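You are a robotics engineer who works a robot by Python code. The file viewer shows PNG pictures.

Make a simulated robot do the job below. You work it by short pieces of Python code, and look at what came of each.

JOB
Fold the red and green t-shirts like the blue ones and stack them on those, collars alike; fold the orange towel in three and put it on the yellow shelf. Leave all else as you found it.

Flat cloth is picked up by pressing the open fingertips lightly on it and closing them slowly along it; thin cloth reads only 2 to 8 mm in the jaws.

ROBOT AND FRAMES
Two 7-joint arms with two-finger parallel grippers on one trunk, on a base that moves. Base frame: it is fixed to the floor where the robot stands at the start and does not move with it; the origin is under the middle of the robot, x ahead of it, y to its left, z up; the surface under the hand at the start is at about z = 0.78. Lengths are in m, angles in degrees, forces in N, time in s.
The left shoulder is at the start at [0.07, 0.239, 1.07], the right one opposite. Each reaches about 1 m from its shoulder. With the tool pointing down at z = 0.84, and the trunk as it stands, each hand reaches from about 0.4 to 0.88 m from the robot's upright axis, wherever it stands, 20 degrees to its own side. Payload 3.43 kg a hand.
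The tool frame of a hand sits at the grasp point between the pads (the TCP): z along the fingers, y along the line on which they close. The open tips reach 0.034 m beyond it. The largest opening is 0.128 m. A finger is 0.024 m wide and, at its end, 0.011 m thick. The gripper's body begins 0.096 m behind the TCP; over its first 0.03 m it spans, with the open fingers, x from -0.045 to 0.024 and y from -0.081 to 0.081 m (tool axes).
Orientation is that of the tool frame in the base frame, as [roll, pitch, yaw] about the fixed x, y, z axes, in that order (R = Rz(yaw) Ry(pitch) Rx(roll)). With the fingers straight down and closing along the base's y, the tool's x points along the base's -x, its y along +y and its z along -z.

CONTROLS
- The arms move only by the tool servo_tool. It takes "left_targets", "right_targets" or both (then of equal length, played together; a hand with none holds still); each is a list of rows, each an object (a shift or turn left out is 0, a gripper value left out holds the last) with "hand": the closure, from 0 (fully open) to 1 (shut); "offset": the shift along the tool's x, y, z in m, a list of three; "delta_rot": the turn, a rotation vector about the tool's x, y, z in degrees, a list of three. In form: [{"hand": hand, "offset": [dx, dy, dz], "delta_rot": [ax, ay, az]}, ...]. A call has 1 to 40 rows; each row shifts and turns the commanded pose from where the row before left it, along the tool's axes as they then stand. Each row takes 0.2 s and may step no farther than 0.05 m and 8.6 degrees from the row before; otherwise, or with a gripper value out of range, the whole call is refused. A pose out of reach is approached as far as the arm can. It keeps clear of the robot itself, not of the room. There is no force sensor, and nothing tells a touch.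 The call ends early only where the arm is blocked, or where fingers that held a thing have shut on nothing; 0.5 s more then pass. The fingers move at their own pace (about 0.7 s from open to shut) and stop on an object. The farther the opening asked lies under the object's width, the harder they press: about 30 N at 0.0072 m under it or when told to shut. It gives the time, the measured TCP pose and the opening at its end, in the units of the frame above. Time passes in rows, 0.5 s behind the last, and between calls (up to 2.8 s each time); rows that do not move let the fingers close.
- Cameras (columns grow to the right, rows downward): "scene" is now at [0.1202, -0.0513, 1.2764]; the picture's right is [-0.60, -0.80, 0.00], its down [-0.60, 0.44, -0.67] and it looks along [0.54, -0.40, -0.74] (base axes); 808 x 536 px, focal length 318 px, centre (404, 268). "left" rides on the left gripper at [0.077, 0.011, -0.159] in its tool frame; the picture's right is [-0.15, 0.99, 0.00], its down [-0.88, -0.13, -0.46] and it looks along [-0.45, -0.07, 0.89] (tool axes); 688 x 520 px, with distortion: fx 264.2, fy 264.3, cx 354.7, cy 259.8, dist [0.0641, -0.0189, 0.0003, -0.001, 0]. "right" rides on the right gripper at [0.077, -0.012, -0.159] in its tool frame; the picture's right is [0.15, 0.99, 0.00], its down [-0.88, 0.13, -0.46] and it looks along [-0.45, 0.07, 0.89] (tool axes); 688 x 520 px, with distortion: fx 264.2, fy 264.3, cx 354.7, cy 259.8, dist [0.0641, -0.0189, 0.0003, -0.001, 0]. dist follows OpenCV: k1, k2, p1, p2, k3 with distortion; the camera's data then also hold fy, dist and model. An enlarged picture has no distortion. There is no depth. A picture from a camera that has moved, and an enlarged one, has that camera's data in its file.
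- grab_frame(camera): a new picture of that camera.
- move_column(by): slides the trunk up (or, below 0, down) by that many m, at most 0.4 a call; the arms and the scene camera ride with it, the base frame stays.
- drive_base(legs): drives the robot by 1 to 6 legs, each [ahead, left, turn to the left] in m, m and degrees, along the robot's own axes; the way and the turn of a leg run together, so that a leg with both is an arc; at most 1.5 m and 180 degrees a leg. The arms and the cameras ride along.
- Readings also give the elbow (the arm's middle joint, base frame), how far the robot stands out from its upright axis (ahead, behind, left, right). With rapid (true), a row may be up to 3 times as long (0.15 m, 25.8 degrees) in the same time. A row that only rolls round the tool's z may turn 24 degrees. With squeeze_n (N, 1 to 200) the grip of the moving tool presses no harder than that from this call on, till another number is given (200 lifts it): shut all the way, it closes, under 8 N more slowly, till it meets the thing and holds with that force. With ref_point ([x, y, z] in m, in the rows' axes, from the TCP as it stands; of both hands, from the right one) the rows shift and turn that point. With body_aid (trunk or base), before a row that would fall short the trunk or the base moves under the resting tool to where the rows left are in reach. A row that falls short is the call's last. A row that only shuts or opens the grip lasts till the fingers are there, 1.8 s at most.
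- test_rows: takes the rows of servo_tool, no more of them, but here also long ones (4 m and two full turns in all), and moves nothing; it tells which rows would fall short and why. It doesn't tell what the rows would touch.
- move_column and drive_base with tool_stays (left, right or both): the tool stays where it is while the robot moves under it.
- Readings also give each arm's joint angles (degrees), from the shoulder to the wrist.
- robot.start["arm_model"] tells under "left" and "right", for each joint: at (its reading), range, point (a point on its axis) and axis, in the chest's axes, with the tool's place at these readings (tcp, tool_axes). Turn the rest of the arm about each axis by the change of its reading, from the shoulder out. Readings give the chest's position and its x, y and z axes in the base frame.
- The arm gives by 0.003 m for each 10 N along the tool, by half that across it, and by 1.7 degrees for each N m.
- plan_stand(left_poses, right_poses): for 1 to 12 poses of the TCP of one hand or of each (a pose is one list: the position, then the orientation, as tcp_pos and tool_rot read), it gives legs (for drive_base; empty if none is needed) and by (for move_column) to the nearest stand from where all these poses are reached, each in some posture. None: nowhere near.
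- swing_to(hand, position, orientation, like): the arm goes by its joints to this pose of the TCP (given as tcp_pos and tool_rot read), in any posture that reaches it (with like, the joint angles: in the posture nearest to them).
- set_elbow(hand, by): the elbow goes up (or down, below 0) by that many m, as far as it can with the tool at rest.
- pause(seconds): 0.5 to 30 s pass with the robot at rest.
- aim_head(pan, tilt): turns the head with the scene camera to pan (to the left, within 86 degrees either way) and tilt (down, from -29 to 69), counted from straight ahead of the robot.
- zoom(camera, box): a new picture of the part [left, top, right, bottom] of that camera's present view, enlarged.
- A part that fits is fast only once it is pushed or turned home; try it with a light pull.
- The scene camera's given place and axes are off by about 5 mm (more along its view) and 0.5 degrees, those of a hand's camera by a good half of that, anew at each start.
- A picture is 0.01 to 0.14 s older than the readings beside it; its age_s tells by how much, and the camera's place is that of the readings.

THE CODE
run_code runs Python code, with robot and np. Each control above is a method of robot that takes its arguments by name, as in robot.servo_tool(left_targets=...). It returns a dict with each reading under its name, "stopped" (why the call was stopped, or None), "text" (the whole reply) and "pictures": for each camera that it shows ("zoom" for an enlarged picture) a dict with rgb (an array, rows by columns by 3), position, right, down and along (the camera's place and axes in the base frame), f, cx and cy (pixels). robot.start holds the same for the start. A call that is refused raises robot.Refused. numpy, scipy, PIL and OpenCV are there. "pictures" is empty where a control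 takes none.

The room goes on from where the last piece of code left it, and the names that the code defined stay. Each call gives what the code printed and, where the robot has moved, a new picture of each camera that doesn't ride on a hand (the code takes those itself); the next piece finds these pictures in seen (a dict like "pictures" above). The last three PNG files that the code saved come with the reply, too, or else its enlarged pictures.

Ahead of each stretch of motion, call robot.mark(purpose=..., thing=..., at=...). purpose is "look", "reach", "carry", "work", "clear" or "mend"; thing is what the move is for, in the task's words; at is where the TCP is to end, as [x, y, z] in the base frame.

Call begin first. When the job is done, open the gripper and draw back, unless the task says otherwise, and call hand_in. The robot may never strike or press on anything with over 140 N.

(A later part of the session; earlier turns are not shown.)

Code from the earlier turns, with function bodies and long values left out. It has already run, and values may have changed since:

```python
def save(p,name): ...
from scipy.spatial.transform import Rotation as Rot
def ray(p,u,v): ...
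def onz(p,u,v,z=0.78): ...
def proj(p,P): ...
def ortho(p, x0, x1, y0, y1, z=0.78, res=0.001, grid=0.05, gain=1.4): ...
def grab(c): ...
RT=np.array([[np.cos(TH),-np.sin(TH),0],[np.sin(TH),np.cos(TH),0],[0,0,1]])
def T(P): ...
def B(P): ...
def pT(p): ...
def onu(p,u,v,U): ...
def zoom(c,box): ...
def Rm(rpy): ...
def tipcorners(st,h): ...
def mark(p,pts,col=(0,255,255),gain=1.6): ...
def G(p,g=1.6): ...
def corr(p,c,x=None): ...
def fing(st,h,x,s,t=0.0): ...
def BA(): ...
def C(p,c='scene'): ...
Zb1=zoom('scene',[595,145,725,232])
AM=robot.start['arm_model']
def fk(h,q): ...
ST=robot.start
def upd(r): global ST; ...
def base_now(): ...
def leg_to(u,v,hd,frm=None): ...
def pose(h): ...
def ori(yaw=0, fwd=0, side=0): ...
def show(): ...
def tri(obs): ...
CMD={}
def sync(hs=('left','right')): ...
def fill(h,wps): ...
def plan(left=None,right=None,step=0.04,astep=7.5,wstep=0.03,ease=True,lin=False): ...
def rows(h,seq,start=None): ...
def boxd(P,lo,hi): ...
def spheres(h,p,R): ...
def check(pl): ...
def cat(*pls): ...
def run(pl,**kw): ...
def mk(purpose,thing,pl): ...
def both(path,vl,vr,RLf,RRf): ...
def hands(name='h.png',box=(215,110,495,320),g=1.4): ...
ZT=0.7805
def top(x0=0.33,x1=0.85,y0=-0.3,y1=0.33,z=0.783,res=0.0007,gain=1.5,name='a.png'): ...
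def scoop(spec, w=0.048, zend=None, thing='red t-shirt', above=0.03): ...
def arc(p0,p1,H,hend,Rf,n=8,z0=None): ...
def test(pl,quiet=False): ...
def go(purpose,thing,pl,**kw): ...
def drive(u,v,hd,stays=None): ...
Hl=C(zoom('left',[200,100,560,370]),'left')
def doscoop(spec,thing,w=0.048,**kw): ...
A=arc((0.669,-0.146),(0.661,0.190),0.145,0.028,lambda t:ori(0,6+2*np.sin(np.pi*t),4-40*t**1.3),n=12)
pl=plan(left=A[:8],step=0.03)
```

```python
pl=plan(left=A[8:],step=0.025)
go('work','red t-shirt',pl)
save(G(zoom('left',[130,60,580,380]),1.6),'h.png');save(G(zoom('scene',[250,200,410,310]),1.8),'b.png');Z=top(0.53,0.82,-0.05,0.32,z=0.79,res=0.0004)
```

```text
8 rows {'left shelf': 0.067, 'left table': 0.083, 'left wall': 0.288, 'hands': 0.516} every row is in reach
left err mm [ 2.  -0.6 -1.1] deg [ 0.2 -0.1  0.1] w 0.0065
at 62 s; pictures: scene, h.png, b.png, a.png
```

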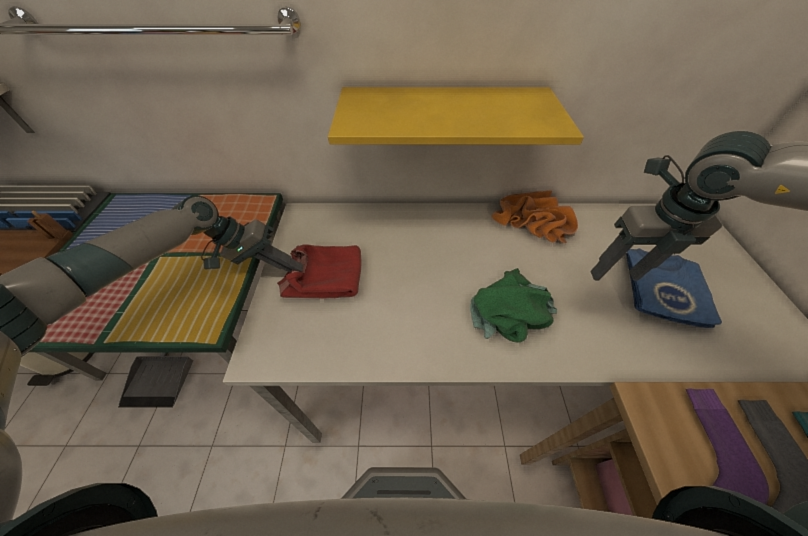

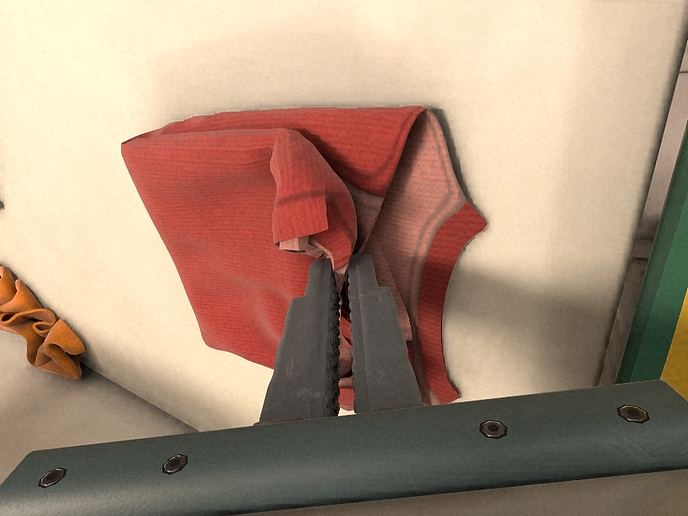

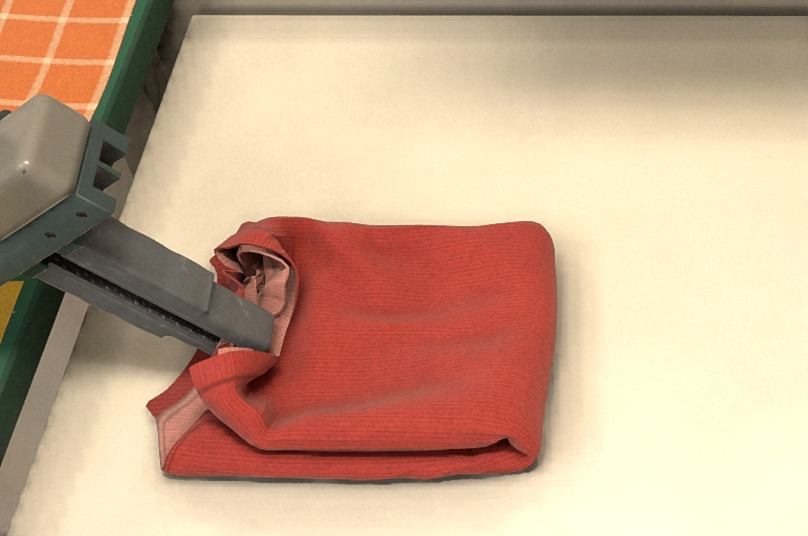

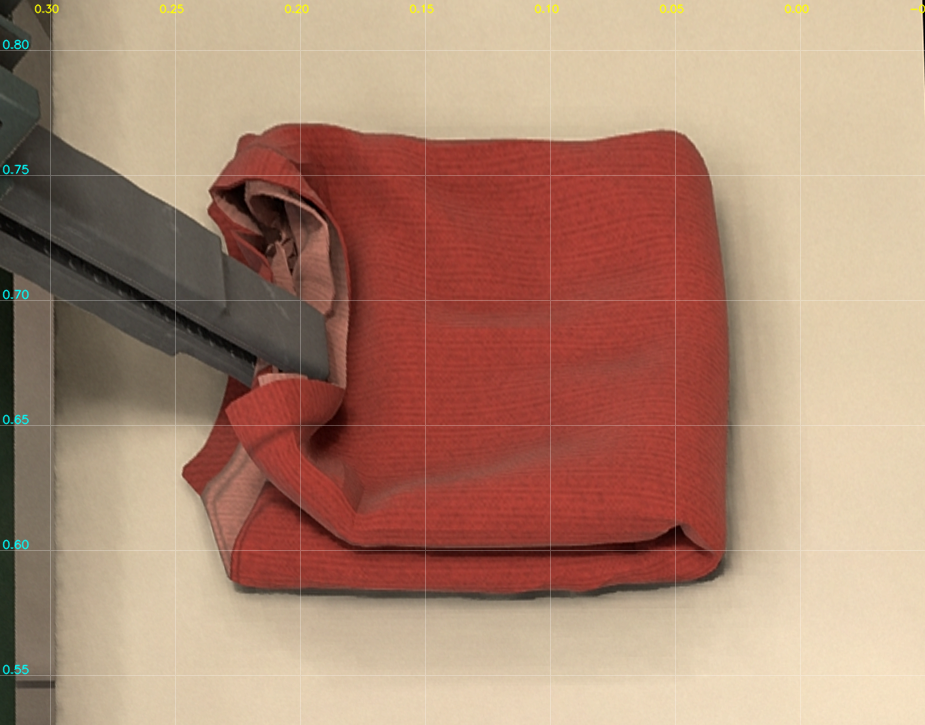

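```python
pl=plan(left=[((0.657,0.191,ZT+.027),ori(0,6,-34),0.008),((0.657,0.214,ZT+.022),ori(0,5,-18),0.045)],step=0.015,wstep=0.015,ease=False)
go('clear','red t-shirt',pl)
save(G(zoom('left',[130,60,580,380]),1.6),'h.png');save(G(zoom('scene',[250,200,410,310]),1.8),'b.png')
```

```text
3 rows {'left shelf': 0.186, 'left table': 0.092, 'left wall': 0.289, 'hands': 0.618} every row is in reach
left err mm [ 2.4 -1.3 -0.8] deg [-0.1  0.1  0.1] w 0.0445
at 63 s; pictures: scene, h.png, b.png
```

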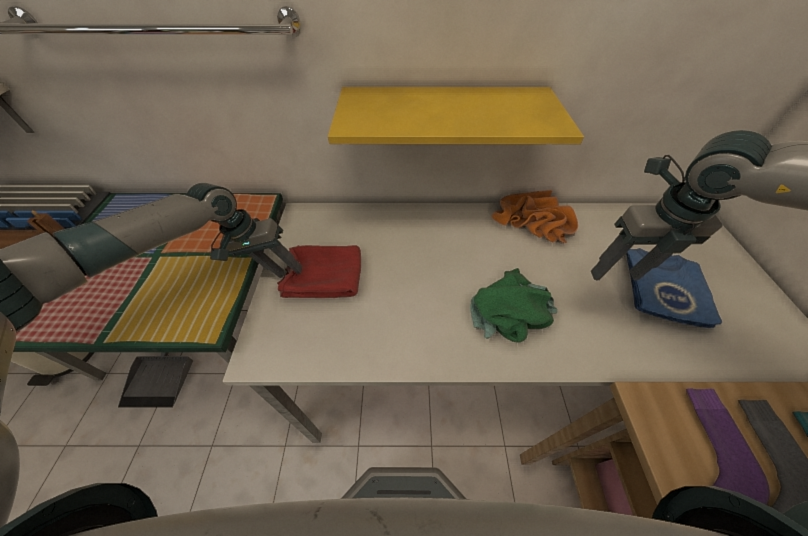

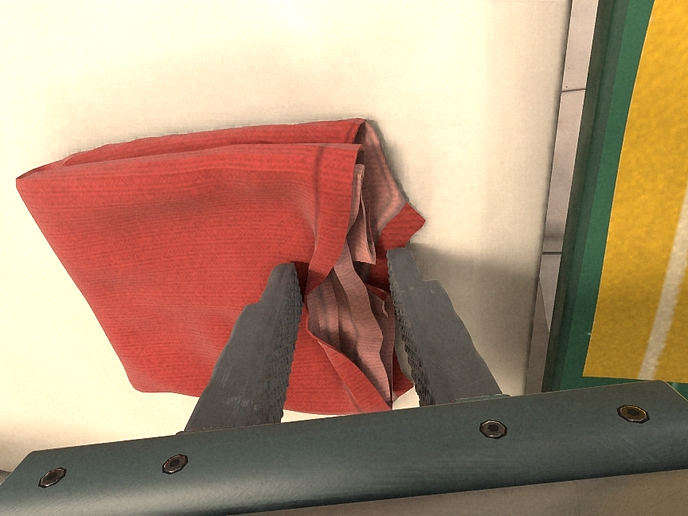

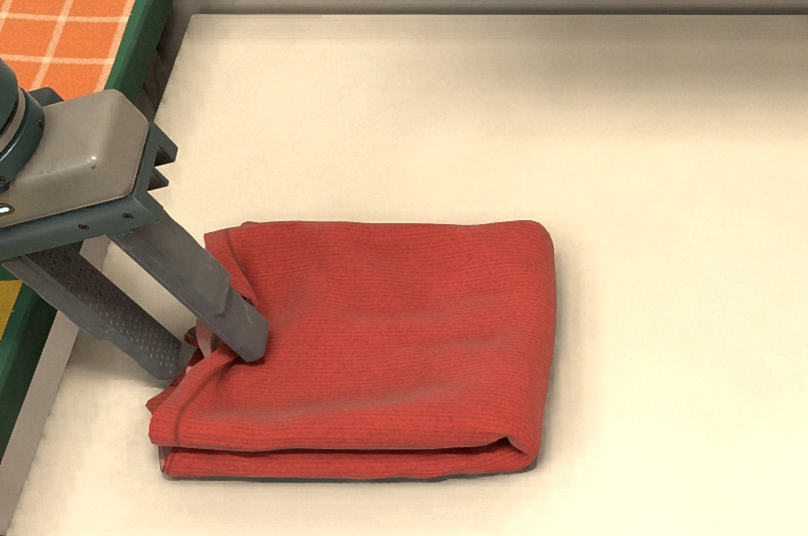

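```python
Rb=C(grab('right'),'right');Zb3=C(zoom('scene',[610,235,745,335]))
uv=proj(Rb,np.array([[a,b,0.8] for a in(0.48,0.78) for b in(-0.92,-0.63)]));print(uv)
lo=np.clip(uv.min(0),0,[688,520]);hi=np.clip(uv.max(0),0,[688,520])
Rz=C(zoom('right',[*lo,*hi]),'right')
save(np.hstack([ortho(p,0.48,0.78,-0.92,-0.63,0.805,0.0005,gain=1.9) for p in(Rz,Zb3,C(Zb1))]),'a.png');save(G(Rz,1.6),'h.png')
```

```text
[[619.7196 275.5809]
 [424.8646 247.5923]
 [757.0261  26.2489]
 [507.0708 -42.4285]]
at 63 s; pictures: a.png, h.png
```

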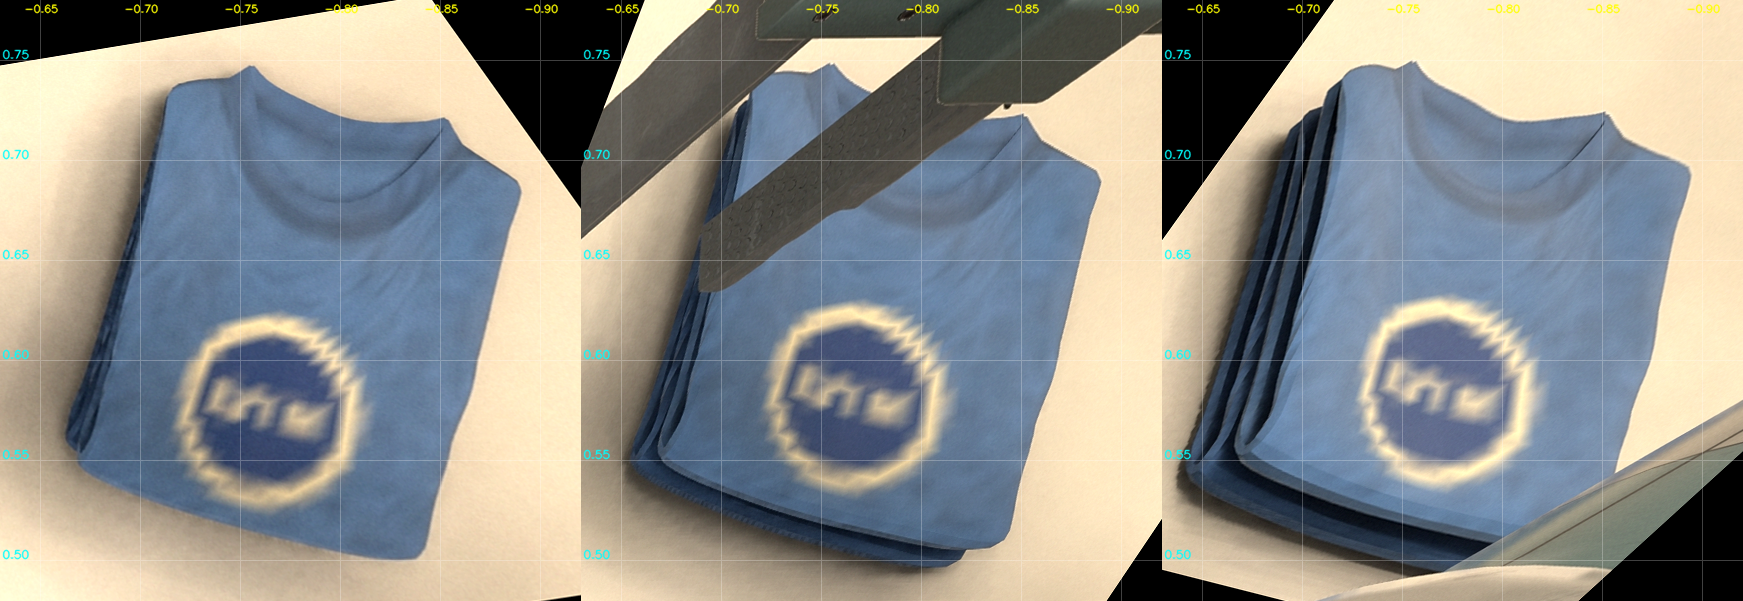

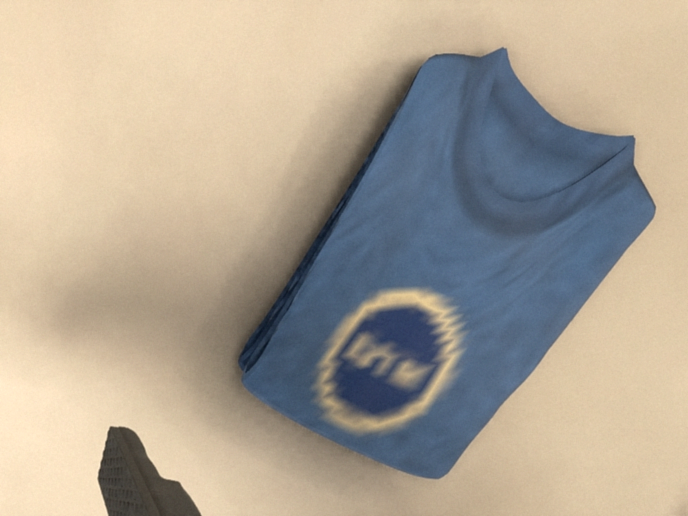

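```python
pl=plan(left=[((0.657,0.240,ZT+.020),ori(0,5,-6)),((0.655,0.265,ZT+.028),ori(0,5,0)),((0.62,0.30,ZT+.12),),((0.50,0.32,ZT+.18),ori(0,5,0),0.06)],
        right=[((0.53,-0.47,ZT+.175),),((0.535,-0.41,ZT+.17),),((0.57,-0.20,ZT+.13),ori(-180,10,3)),((0.665,0.035,ZT+.06),ori(-180,8,7),0.06)],step=0.04)
go('reach','red t-shirt',pl);show()
save(G(zoom('right',[130,60,580,380]),1.6),'h.png');Z=top(0.53,0.82,-0.05,0.32,z=0.795,res=0.0004)
save(ortho(C(grab('right'),'right'),0.53,0.82,-0.05,0.32,z=0.795,res=0.0004),'b.png')
```

```text
17 rows {'left shelf': 0.175, 'left table': 0.119, 'left wall': 0.289, 'right shelf': 0.03, 'right table': 0.165, 'right wall': 0.225, 'hands': 0.179} every row is in reach
left err mm [ 1.9 -1.  -0.5] deg [-0.3 -0.1  0.1] w 0.0595
right err mm [ 0.9 -1.1 -1.2] deg [ 0.  0. -0.] w 0.0592
t 68.1 base [ 0.0096 -0.0931 -0.2   ] chest z 1.2695 head [0.0, 49.9]
left tcp [0.4988 0.3192 0.9939] tip [0.5019 0.319  0.96  ] z [ 0.09 -0.01 -1.  ] x [-1.   -0.   -0.09] w 0.0595 q [75.9, 73.5, -79.7, 122.5, 81.0, -85.7, 48.9] elb [0.23 0.55 1.24]
right tcp [0.6612 0.0298 0.8727] tip [0.6659 0.0339 0.8393] z [ 0.14  0.12 -0.98] x [ 0.99 -0.02  0.14] w 0.0592 q [85.1, -0.7, -109.7, 72.0, -95.3, 60.9, 76.7] elb [ 0.5  -0.29  1.22]
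at 68 s; pictures: scene, h.png, a.png, b.png
```

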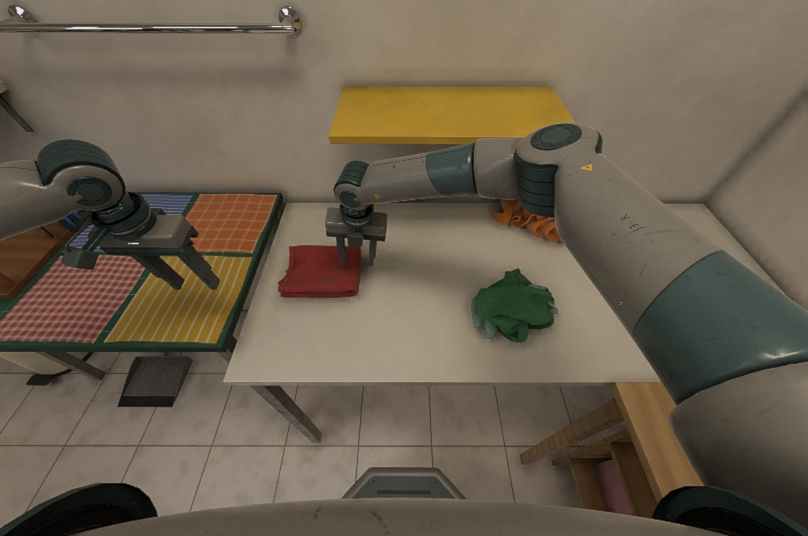

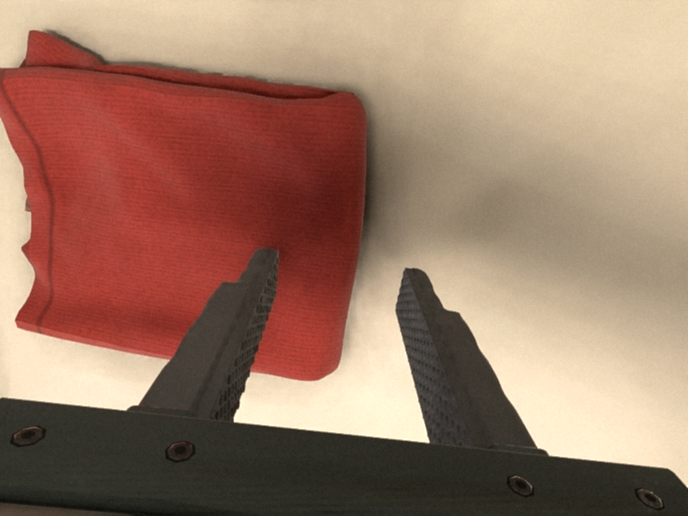

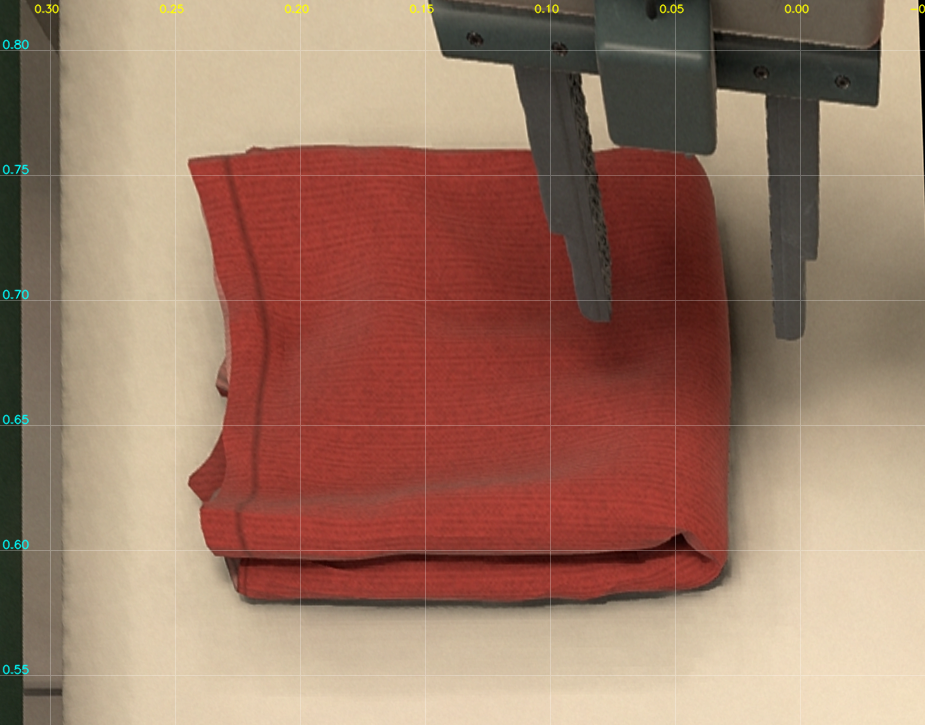

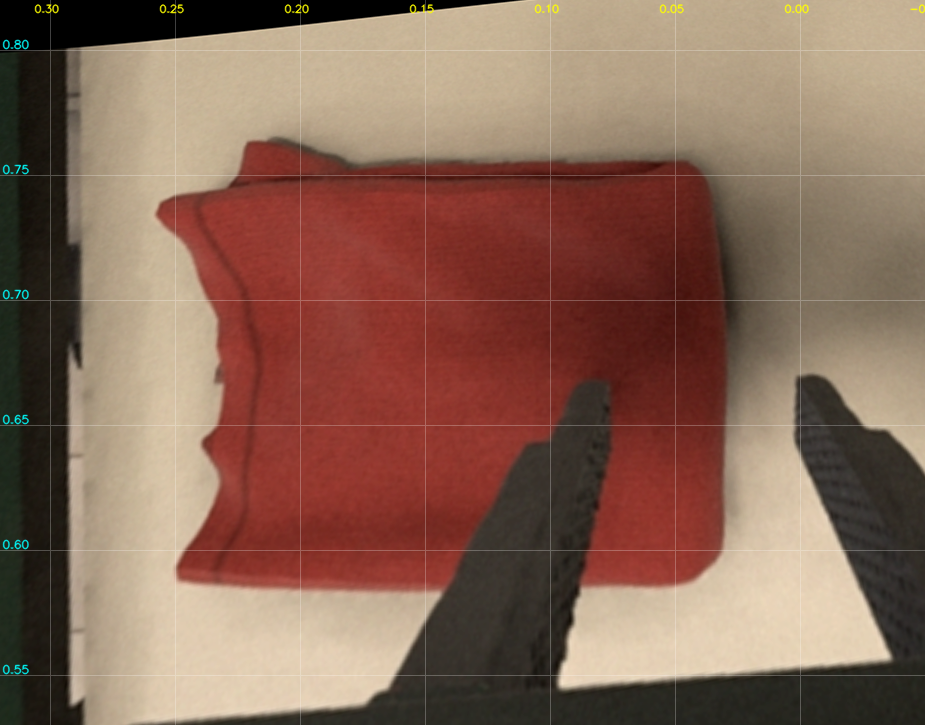

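```python
doscoop({'right':((0.670,0.066),(0,1),ori(-180,7,7),0.7858)},'red t-shirt',w=0.058,zend=0.7845,above=0.035)
save(G(zoom('right',[200,90,520,330]),1.8),'h.png');save(G(zoom('scene',[260,200,420,310]),1.8),'b.png')
```

```text
13 rows {'right shelf': 0.05, 'right table': 0.11, 'right wall': 0.216, 'hands': 0.181} every row is in reach
right err mm [ 1.7 -2.2  2.2] deg [ 0.  -0.5 -0.1] w 0.0085
at 71 s; pictures: scene, h.png, b.png
```

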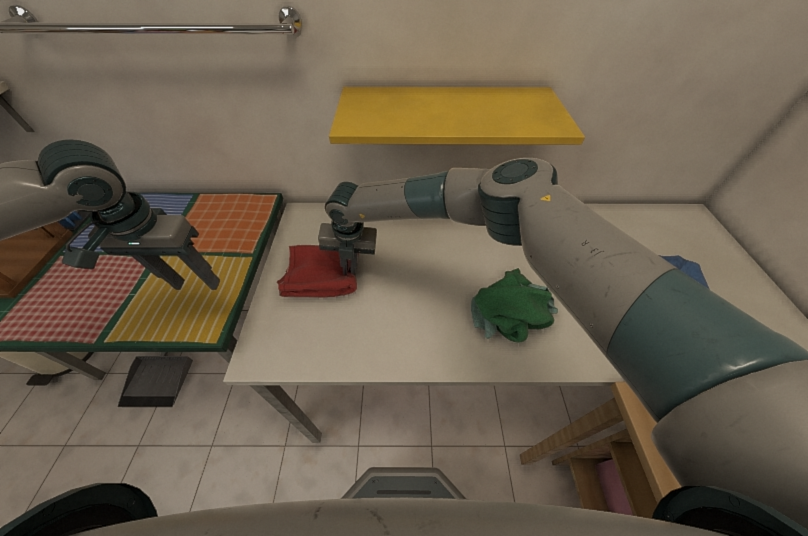

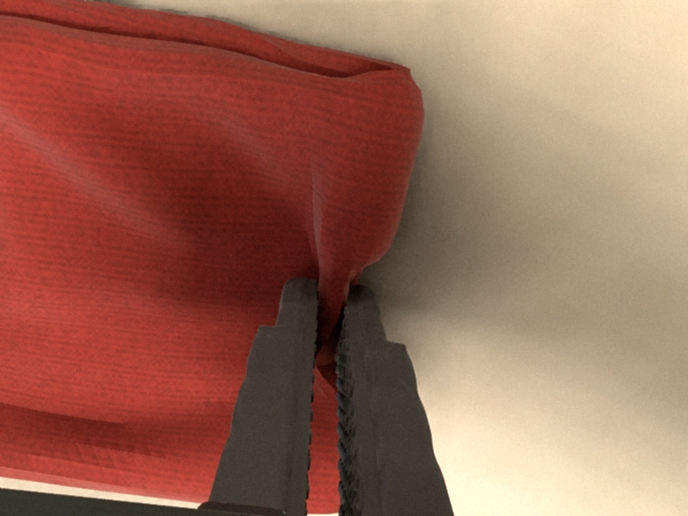

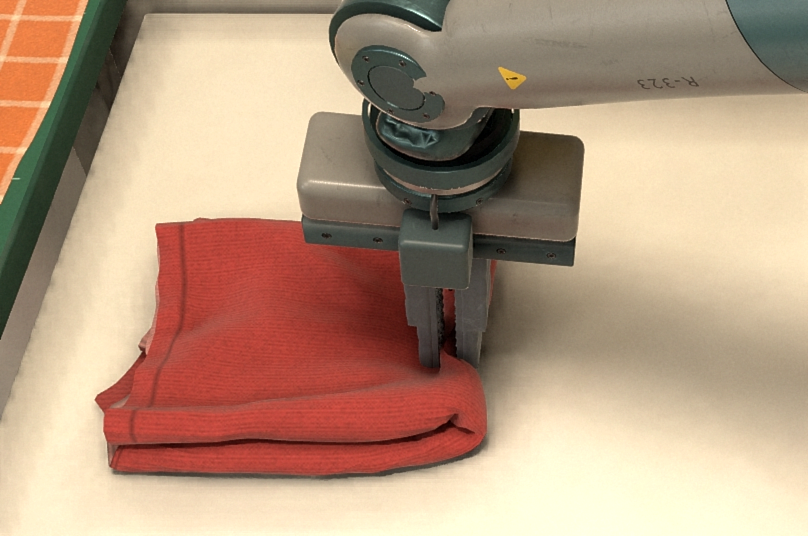

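```python
def lean(yaw,hd,a):
    # tool yawed by yaw, then leaned by a so the fingers point toward heading hd
    ax=np.array([np.sin(np.radians(hd)),-np.cos(np.radians(hd)),0])
    return Rot.from_rotvec(ax*np.radians(a)).as_matrix()@ori(yaw)
print(lean(-104,-14,45)[:,2])
wp=[((0.655,0.085,ZT+.07),ori(-180,8,-3)),((0.625,0.13,ZT+.16),ori(-178,6,-15)),((0.58,0.14,ZT+.25),lean(-172,-82,22)),
    ((0.56,-0.05,ZT+.30),lean(-152,-62,28)),((0.58,-0.40,ZT+.31),lean(-120,-30,33)),((0.68,-0.68,ZT+.29),lean(-106,-16,35)),((0.745,-0.807,ZT+.26),lean(-104,-14,35))]
wp2=[((0.72,-0.80,ZT+.2),lean(-104,-14,38)),((0.555,-0.761,ZT+.045),lean(-104,-14,48))]
test(plan(right=wp+wp2,step=0.04))
```

```text
[ 0.6861 -0.1711 -0.7071]
41 rows {'right shelf': 0.043, 'right table': 0.066, 'right wall': 0.222, 'hands': -0.008} right hand would fall short: row 3, 4, 5, 21 (row 3: joint 2 at its end (1 is at the shoulder); short by 0.029 m and 3.0 degrees; another posture of the arm reaches the last pose; with body_aid the robot looks for a place from which the rows are in reach)
at 71 s; pictures: scene
```

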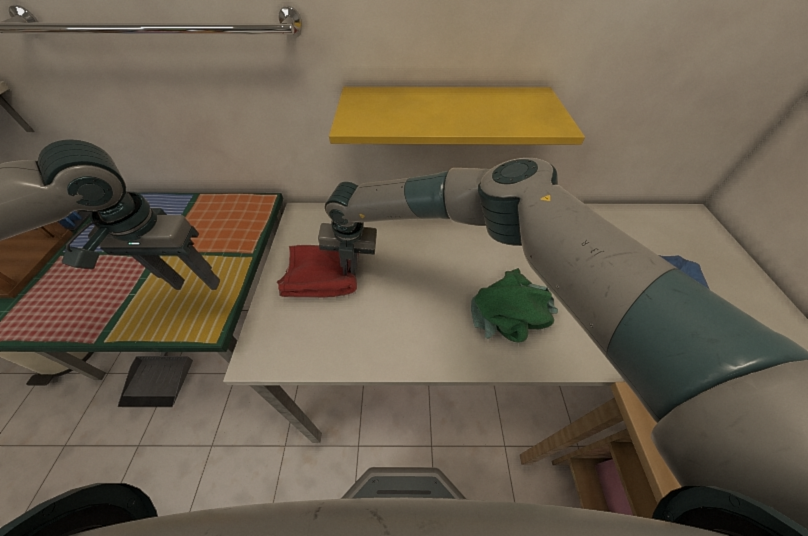

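```python
def chestT():
    return T(ST['chest position']),RT.T@np.array(ST['chest axes']).T
def ik(h,p,R,q0,chest=None,it=40):
    c,A=chestT() if chest is None else chest;P=A.T@(p-R[:,2]*.034-c);Rr=A.T@R;q=np.array(q0,float);rg=np.array(AM[h]['range'])
    for i in range(it):
        x,Rx,pts,ax=fk(h,q);U,_,Vt=np.linalg.svd(Rx);Rx=U@Vt
        e=np.r_[P-x,0.3*Rot.from_matrix(Rr@Rx.T).as_rotvec()]
        if np.linalg.norm(e)<3e-4:break
        J=np.vstack([np.cross(ax,x-pts).T,0.3*ax.T])
        dq=np.degrees(J.T@np.linalg.solve(J@J.T+1e-4*np.eye(6),e));dq*=min(1,10/abs(dq).max())
        q=np.clip(q+dq,rg[:,0],rg[:,1])
    return q,np.linalg.norm(e),A@pts[3]+c
def joints(pl,every=3):
    for h,s in pl.items():
        q=ST[h+'_joint angles']
        for i,(p,R,w) in enumerate(s):
            q,e,el=ik(h,p,R,q)
            if i%every==0 or i==len(s)-1 or e>.002: print(h,i,p.round(2),q.round(0),'err %.3f'%e,'elb',el.round(2))
wp=[((0.655,0.075,ZT+.06),ori(-180,8,5)),((0.615,0.09,ZT+.15),ori(-178,7,0)),((0.57,0.07,ZT+.25),lean(-170,-60,8)),
    ((0.56,-0.10,ZT+.30),lean(-150,-60,15)),((0.58,-0.40,ZT+.31),lean(-120,-30,25)),((0.68,-0.68,ZT+.29),lean(-106,-16,30)),((0.745,-0.807,ZT+.26),lean(-104,-14,30))]
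wp2=[((0.72,-0.80,ZT+.2),lean(-104,-14,32)),((0.555,-0.761,ZT+.045),lean(-104,-14,42))]
pl=plan(right=wp+wp2,step=0.045);test(pl);joints(pl)
```

```text
35 rows {'right shelf': 0.02, 'right table': 0.082, 'right wall': 0.223, 'hands': 0.052} every row is in reach
right 0 [0.66 0.07 0.81] [  81.   -7. -110.   62.  -95.   61.   73.] err 0.000 elb [ 0.49 -0.25  1.19]
right 3 [0.62 0.09 0.93] [  93.   -9. -106.   72.  -89.   73.   80.] err 0.000 elb [ 0.49 -0.23  1.28]
right 6 [0.57 0.06 1.04] [ 103.   -8. -101.   80.  -80.   87.   73.] err 0.000 elb [ 0.49 -0.23  1.36]
right 9 [ 0.56 -0.07  1.08] [ 108.    7. -101.   99.  -80.   90.   62.] err 0.000 elb [ 0.49 -0.35  1.4 ]
right 12 [ 0.56 -0.21  1.09] [ 111.   24. -104.  115.  -88.   90.   48.] err 0.000 elb [ 0.46 -0.47  1.41]
right 15 [ 0.57 -0.34  1.09] [ 113.   43. -108.  125.  -98.   89.   27.] err 0.000 elb [ 0.39 -0.6   1.4 ]
right 18 [ 0.59 -0.47  1.09] [ 115.   62. -111.  124. -106.   83.   -1.] err 0.000 elb [ 0.29 -0.69  1.36]
right 21 [ 0.64 -0.59  1.08] [ 114.   72. -113.  110. -107.   73.  -28.] err 0.000 elb [ 0.23 -0.72  1.33]
right 24 [ 0.7  -0.71  1.07] [ 111.   72. -113.   88. -100.   61.  -56.] err 0.000 elb [ 0.23 -0.72  1.32]
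right 27 [ 0.74 -0.81  1.02] [ 101.   66. -112.   62.  -85.   51.  -80.] err 0.000 elb [ 0.28 -0.71  1.3 ]
right 30 [ 0.67 -0.79  0.91] [  94.   76. -118.   81. -103.   33.  -60.] err 0.000 elb [ 0.21 -0.74  1.27]
right 33 [ 0.57 -0.76  0.83] [  81.   86. -119.   97. -148.   23.  -19.] err 0.000 elb [ 0.14 -0.75  1.25]
right 34 [ 0.56 -0.76  0.83] [  78.   87. -118.   99. -157.   22.  -10.] err 0.000 elb [ 0.13 -0.75  1.25]
at 71 s; pictures: scene
```

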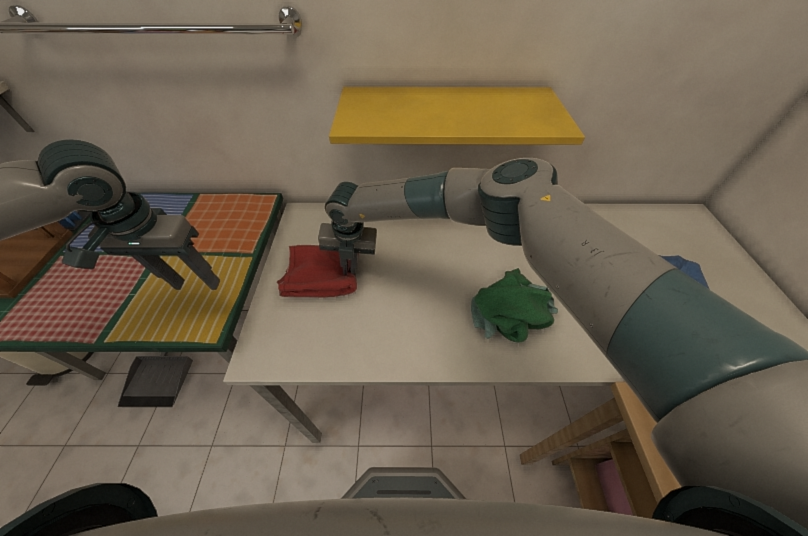

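```python
wp[0]=((0.648,0.075,ZT+.06),ori(-180,9,5));wp[1]=((0.605,0.09,ZT+.15),ori(-178,8,0))
pl=plan(right=wp[:3],step=0.03);go('carry','red t-shirt',pl)
save(G(zoom('right',[130,40,580,380]),1.8),'h.png');save(G(zoom('scene',[200,170,440,330]),1.8),'b.png')
save(G(grab('left'),1.5),'a.png')
```

```text
11 rows {'right shelf': 0.029, 'right table': 0.124, 'right wall': 0.223, 'hands': 0.048} every row is in reach
right err mm [ 0.2 -1.  -1.4] deg [ 0.2  0.2 -0.1] w 0.0075
at 74 s; pictures: scene, h.png, b.png, a.png
```

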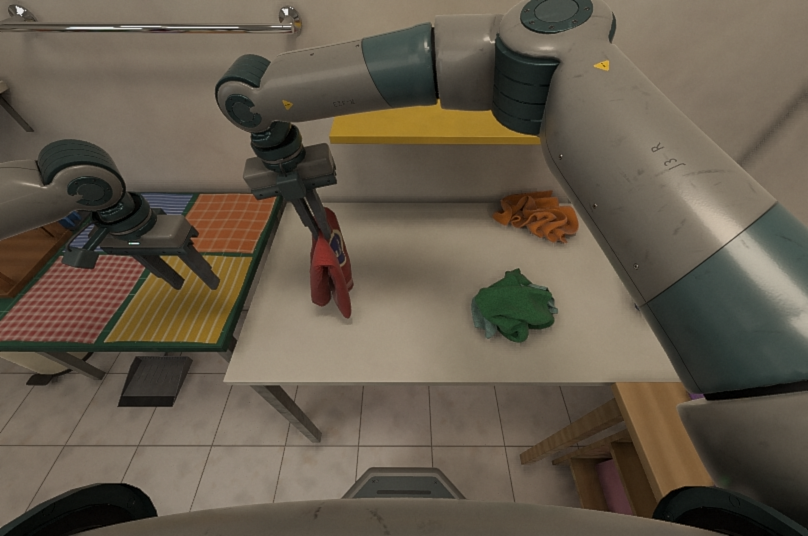

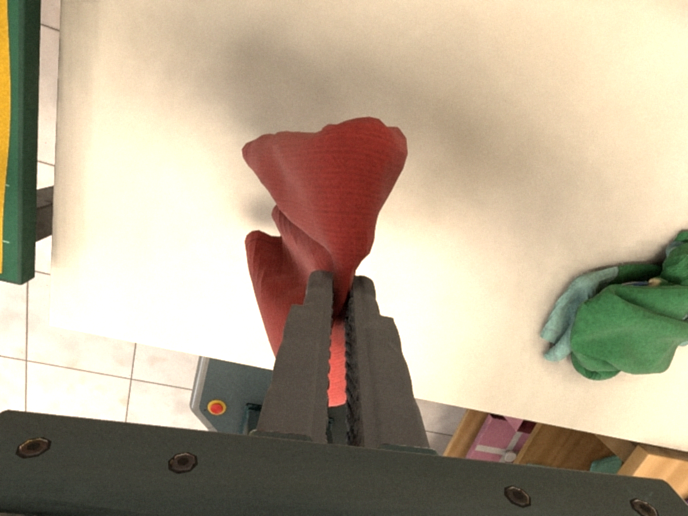

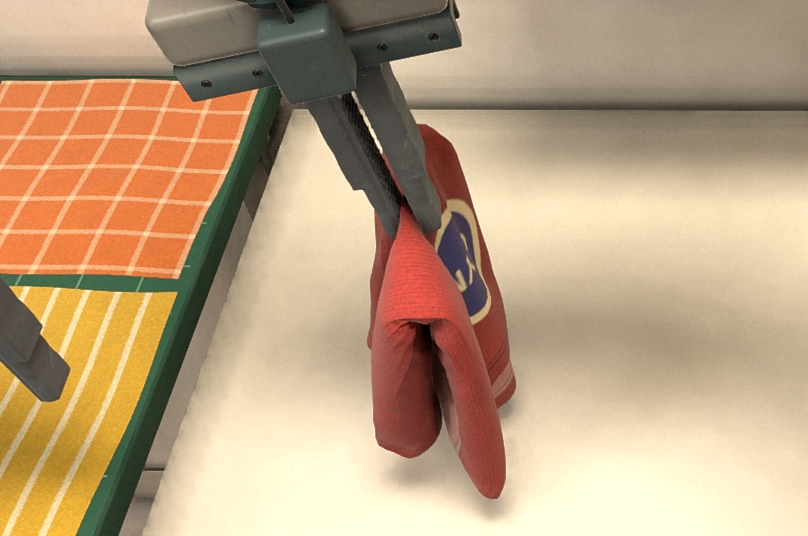

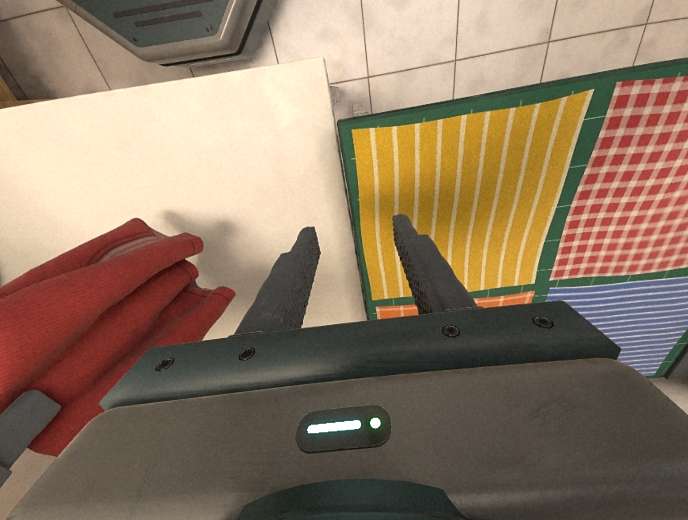

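```python
wp[6]=((0.745,-0.807,ZT+.275),lean(-104,-14,22));wp[5]=((0.68,-0.68,ZT+.30),lean(-106,-16,22));wp[4]=((0.58,-0.40,ZT+.31),lean(-120,-30,18));wp[3]=((0.56,-0.10,ZT+.30),lean(-150,-60,12))
pl=plan(right=wp[3:],step=0.04);go('carry','red t-shirt',pl)
r=upd(robot.aim_head(pan=-35,tilt=45))
save(G(zoom('right',[130,40,580,380]),1.8),'h.png');show()
```

```text
25 rows {'right shelf': 0.118, 'right table': 0.358, 'right wall': 0.202, 'hands': 0.079} every row is in reach
right err mm [ 0.4 -0.7 -0.1] deg [-0.1  0.  -0. ] w 0.0073
t 83.4 base [ 0.0096 -0.0931 -0.2   ] chest z 1.2699 head [-34.9, 44.9]
left tcp [0.4989 0.3177 0.9943] tip [0.5019 0.3176 0.9604] z [ 0.09 -0.   -1.  ] x [-1.   -0.   -0.09] w 0.0595 q [75.8, 73.5, -79.8, 122.3, 81.0, -85.5, 48.6] elb [0.23 0.55 1.24]
right tcp [ 0.7323 -0.8049  1.0869] tip [ 0.7446 -0.808   1.0554] z [ 0.36 -0.09 -0.93] x [ 0.24  0.97 -0.  ] w 0.0073 q [100.9, 59.5, -105.2, 48.8, -83.1, 67.2, -87.4] elb [ 0.32 -0.68  1.31]
at 83 s; pictures: scene, h.png
```

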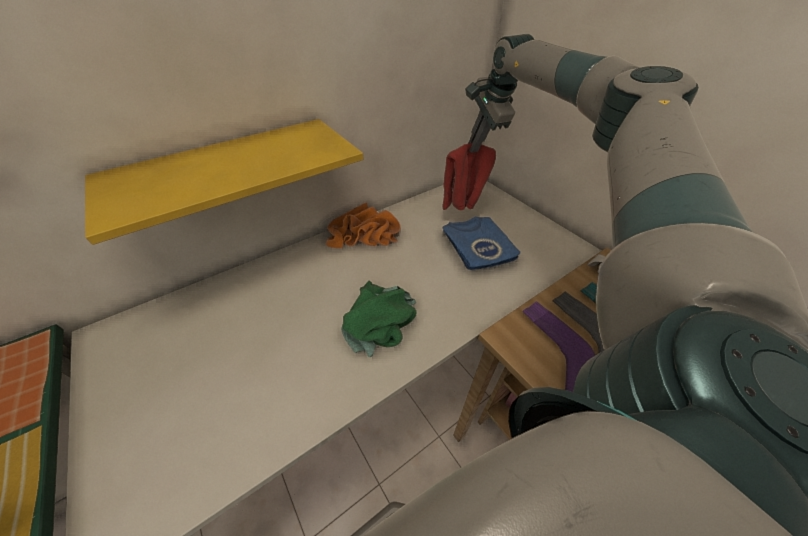

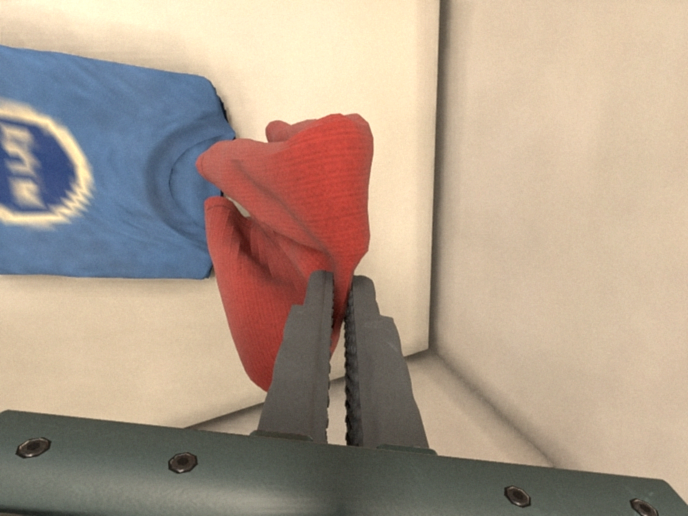

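```python
Zs=zoom('scene',[400,130,560,280]);save(G(Zs,2.0),'a.png');Zr=zoom('right',[230,110,430,300]);save(G(Zr,1.8),'h.png')
```

```text
at 83 s; pictures: a.png, h.png
```

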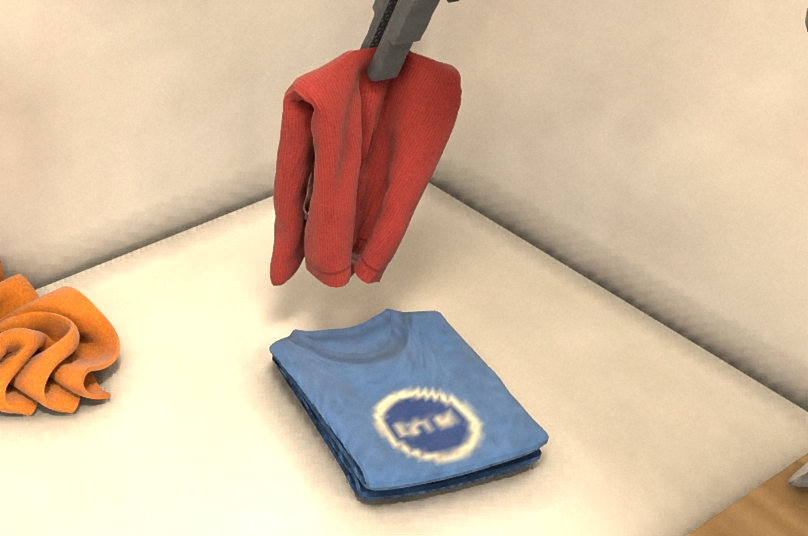

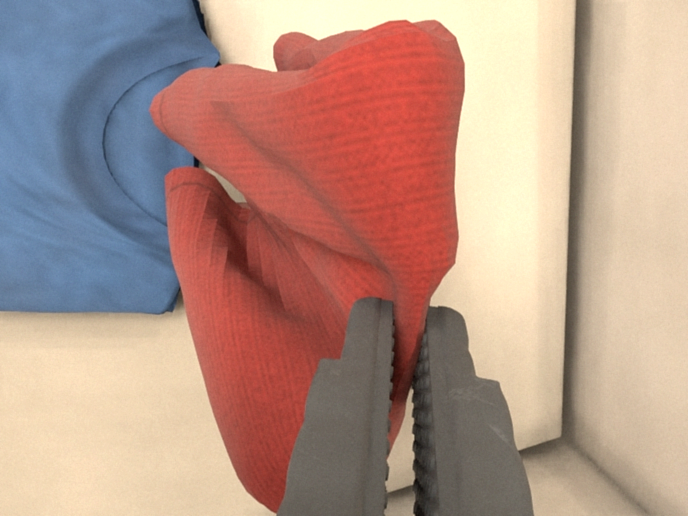

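```python
wp=[((0.66,-0.62,ZT+.30),lean(-100,-10,22)),((0.62,-0.36,ZT+.30),lean(-95,-5,22)),((0.67,-0.14,ZT+.25),lean(-90,0,24)),((0.68,-0.10,ZT+.215),lean(-90,0,25))]
pl=plan(right=wp,step=0.045)
wp2=[((0.645,-0.10,ZT+.175),lean(-90,0,27)),((0.56,-0.10,ZT+.095),lean(-90,0,32)),((0.465,-0.10,ZT+.022),lean(-90,0,35))]
test(plan(right=wp+wp2));joints(plan(right=wp+wp2),5)
go('mend','red t-shirt',pl)
r=upd(robot.aim_head(pan=0,tilt=52))
go('mend','red t-shirt',plan(right=wp2,step=0.03))
save(G(zoom('right',[130,40,580,380]),1.8),'h.png');save(G(zoom('scene',[320,200,520,350]),1.8),'b.png')
```

```text
28 rows {'right shelf': 0.035, 'right table': 0.086, 'right wall': 0.213, 'hands': 0.203} every row is in reach
right 0 [ 0.73 -0.79  1.06] [ 102.   62. -106.   55.  -85.   67.  -83.] err 0.000 elb [ 0.31 -0.69  1.31]
right 5 [ 0.66 -0.61  1.08] [ 111.   70. -108.   99.  -97.   73.  -50.] err 0.000 elb [ 0.25 -0.72  1.32]
right 10 [ 0.62 -0.42  1.08] [ 111.   58. -107.  118. -100.   76.  -22.] err 0.000 elb [ 0.32 -0.68  1.35]
right 15 [ 0.64 -0.23  1.06] [ 106.   34. -105.  114. -104.   76.   -5.] err 0.000 elb [ 0.44 -0.54  1.37]
right 20 [ 0.65 -0.1   0.96] [  97.   16. -109.  107. -117.   74.    8.] err 0.000 elb [ 0.5  -0.42  1.31]
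right 25 [ 0.51 -0.1   0.84] [  82.   10. -121.  125. -145.   88.   37.] err 0.000 elb [ 0.5  -0.38  1.19]
right 27 [ 0.47 -0.1   0.8 ] [  76.    7. -125.  127. -151.   95.   43.] err 0.000 elb [ 0.49 -0.36  1.15]
18 rows {'right shelf': 0.034, 'right table': 0.292, 'right wall': 0.215, 'hands': 0.222} every row is in reach
right err mm [ 0.1 -1.3 -0. ] deg [-0.1 -0.  -0. ] w 0.0073
11 rows {'right shelf': 0.043, 'right table': 0.086, 'right wall': 0.286, 'hands': 0.203} every row is in reach
right err mm [ 0.4 -1.2  0.1] deg [-0.3  0.  -0.2] w 0.0073
at 93 s; pictures: scene, h.png, b.png
```

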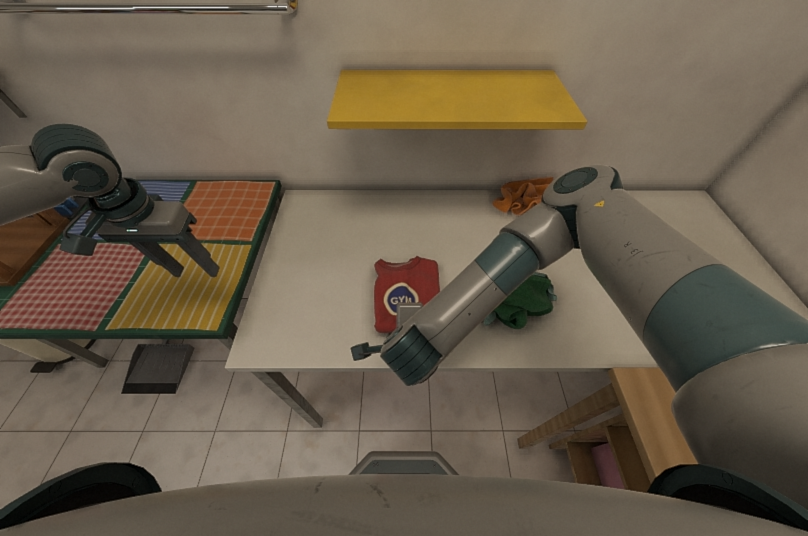

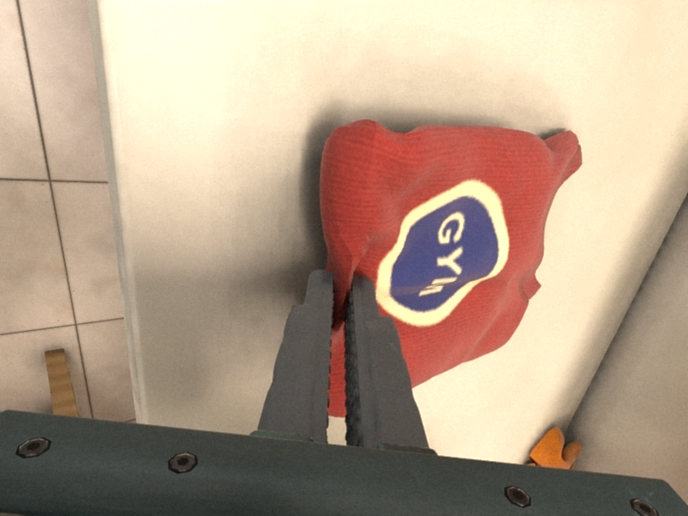

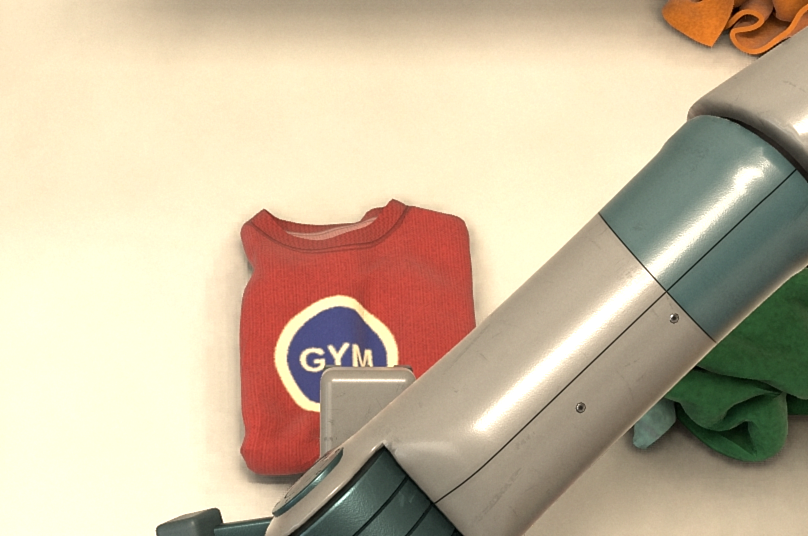

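```python
p1=plan(right=[((0.463,-0.10,ZT+.017),lean(-90,0,30),0.012),((0.447,-0.10,ZT+.017),lean(-90,0,15),0.045)],wstep=0.02,step=0.02,ease=False)
go('clear','red t-shirt',p1)
pl=plan(right=[((0.445,-0.105,ZT+.06),ori(-90,10,3)),((0.43,-0.13,ZT+.085),ori(-90,8,8)),((0.425,-0.16,ZT+.075),ori(-90,7,11),0.058)],
        left=[((0.49,0.25,ZT+.17),ori(-20,5,-2)),((0.45,0.06,ZT+.12),ori(-70,7,-9)),((0.425,-0.035,ZT+.075),ori(-90,7,-11),0.058)],step=0.04)
joints(pl,5);go('mend','red t-shirt',pl)
save(np.hstack([ortho(C(grab(h),h),0.38,0.72,-0.25,0.05,0.80,0.0005) for h in('left','right')]),'h.png');Z=top(0.38,0.72,-0.25,0.05,z=0.80,res=0.0004)
```

```text
3 rows {'right shelf': 0.277, 'right table': 0.093, 'right wall': 0.478, 'hands': 0.249} every row is in reach
right err mm [ 0.5 -1.2  0.1] deg [-0.  -0.3 -0.1] w 0.0452
left 0 [0.5  0.31 0.96] [ 76.  72. -80. 123.  81. -86.  47.] err 0.000 elb [0.24 0.55 1.23]
left 5 [0.48 0.18 0.94] [ 74.  61. -83. 132.  75. -84.  33.] err 0.000 elb [0.31 0.51 1.21]
left 10 [0.45 0.04 0.89] [ 71.  44. -89. 136.  64. -82.  19.] err 0.000 elb [0.39 0.43 1.16]
left 13 [ 0.42 -0.04  0.86] [ 68.  32. -94. 133.  56. -82.  12.] err 0.000 elb [0.43 0.35 1.12]
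right 0 [ 0.45 -0.1   0.81] [  80.   14. -116.  123. -128.   78.   29.] err 0.000 elb [ 0.49 -0.4   1.18]
right 5 [ 0.44 -0.11  0.85] [  84.   20. -112.  128. -120.   74.   25.] err 0.000 elb [ 0.49 -0.45  1.22]
right 10 [ 0.43 -0.13  0.87] [  84.   26. -111.  132. -121.   71.   23.] err 0.000 elb [ 0.47 -0.49  1.22]
right 13 [ 0.42 -0.16  0.86] [  83.   32. -113.  134. -124.   67.   20.] err 0.000 elb [ 0.45 -0.53  1.22]
14 rows {'left shelf': 0.219, 'left table': 0.184, 'left wall': 0.437, 'right shelf': 0.245, 'right table': 0.126, 'right wall': 0.466, 'hands': 0.041} every row is in reach
left err mm [ 1.4 -1.   0.2] deg [-0.1  0.3  0.1] w 0.0595
right err mm [ 0.2 -1.3  0.1] deg [-0.2  0.  -0.2] w 0.0565
at 98 s; pictures: scene, h.png, a.png
```

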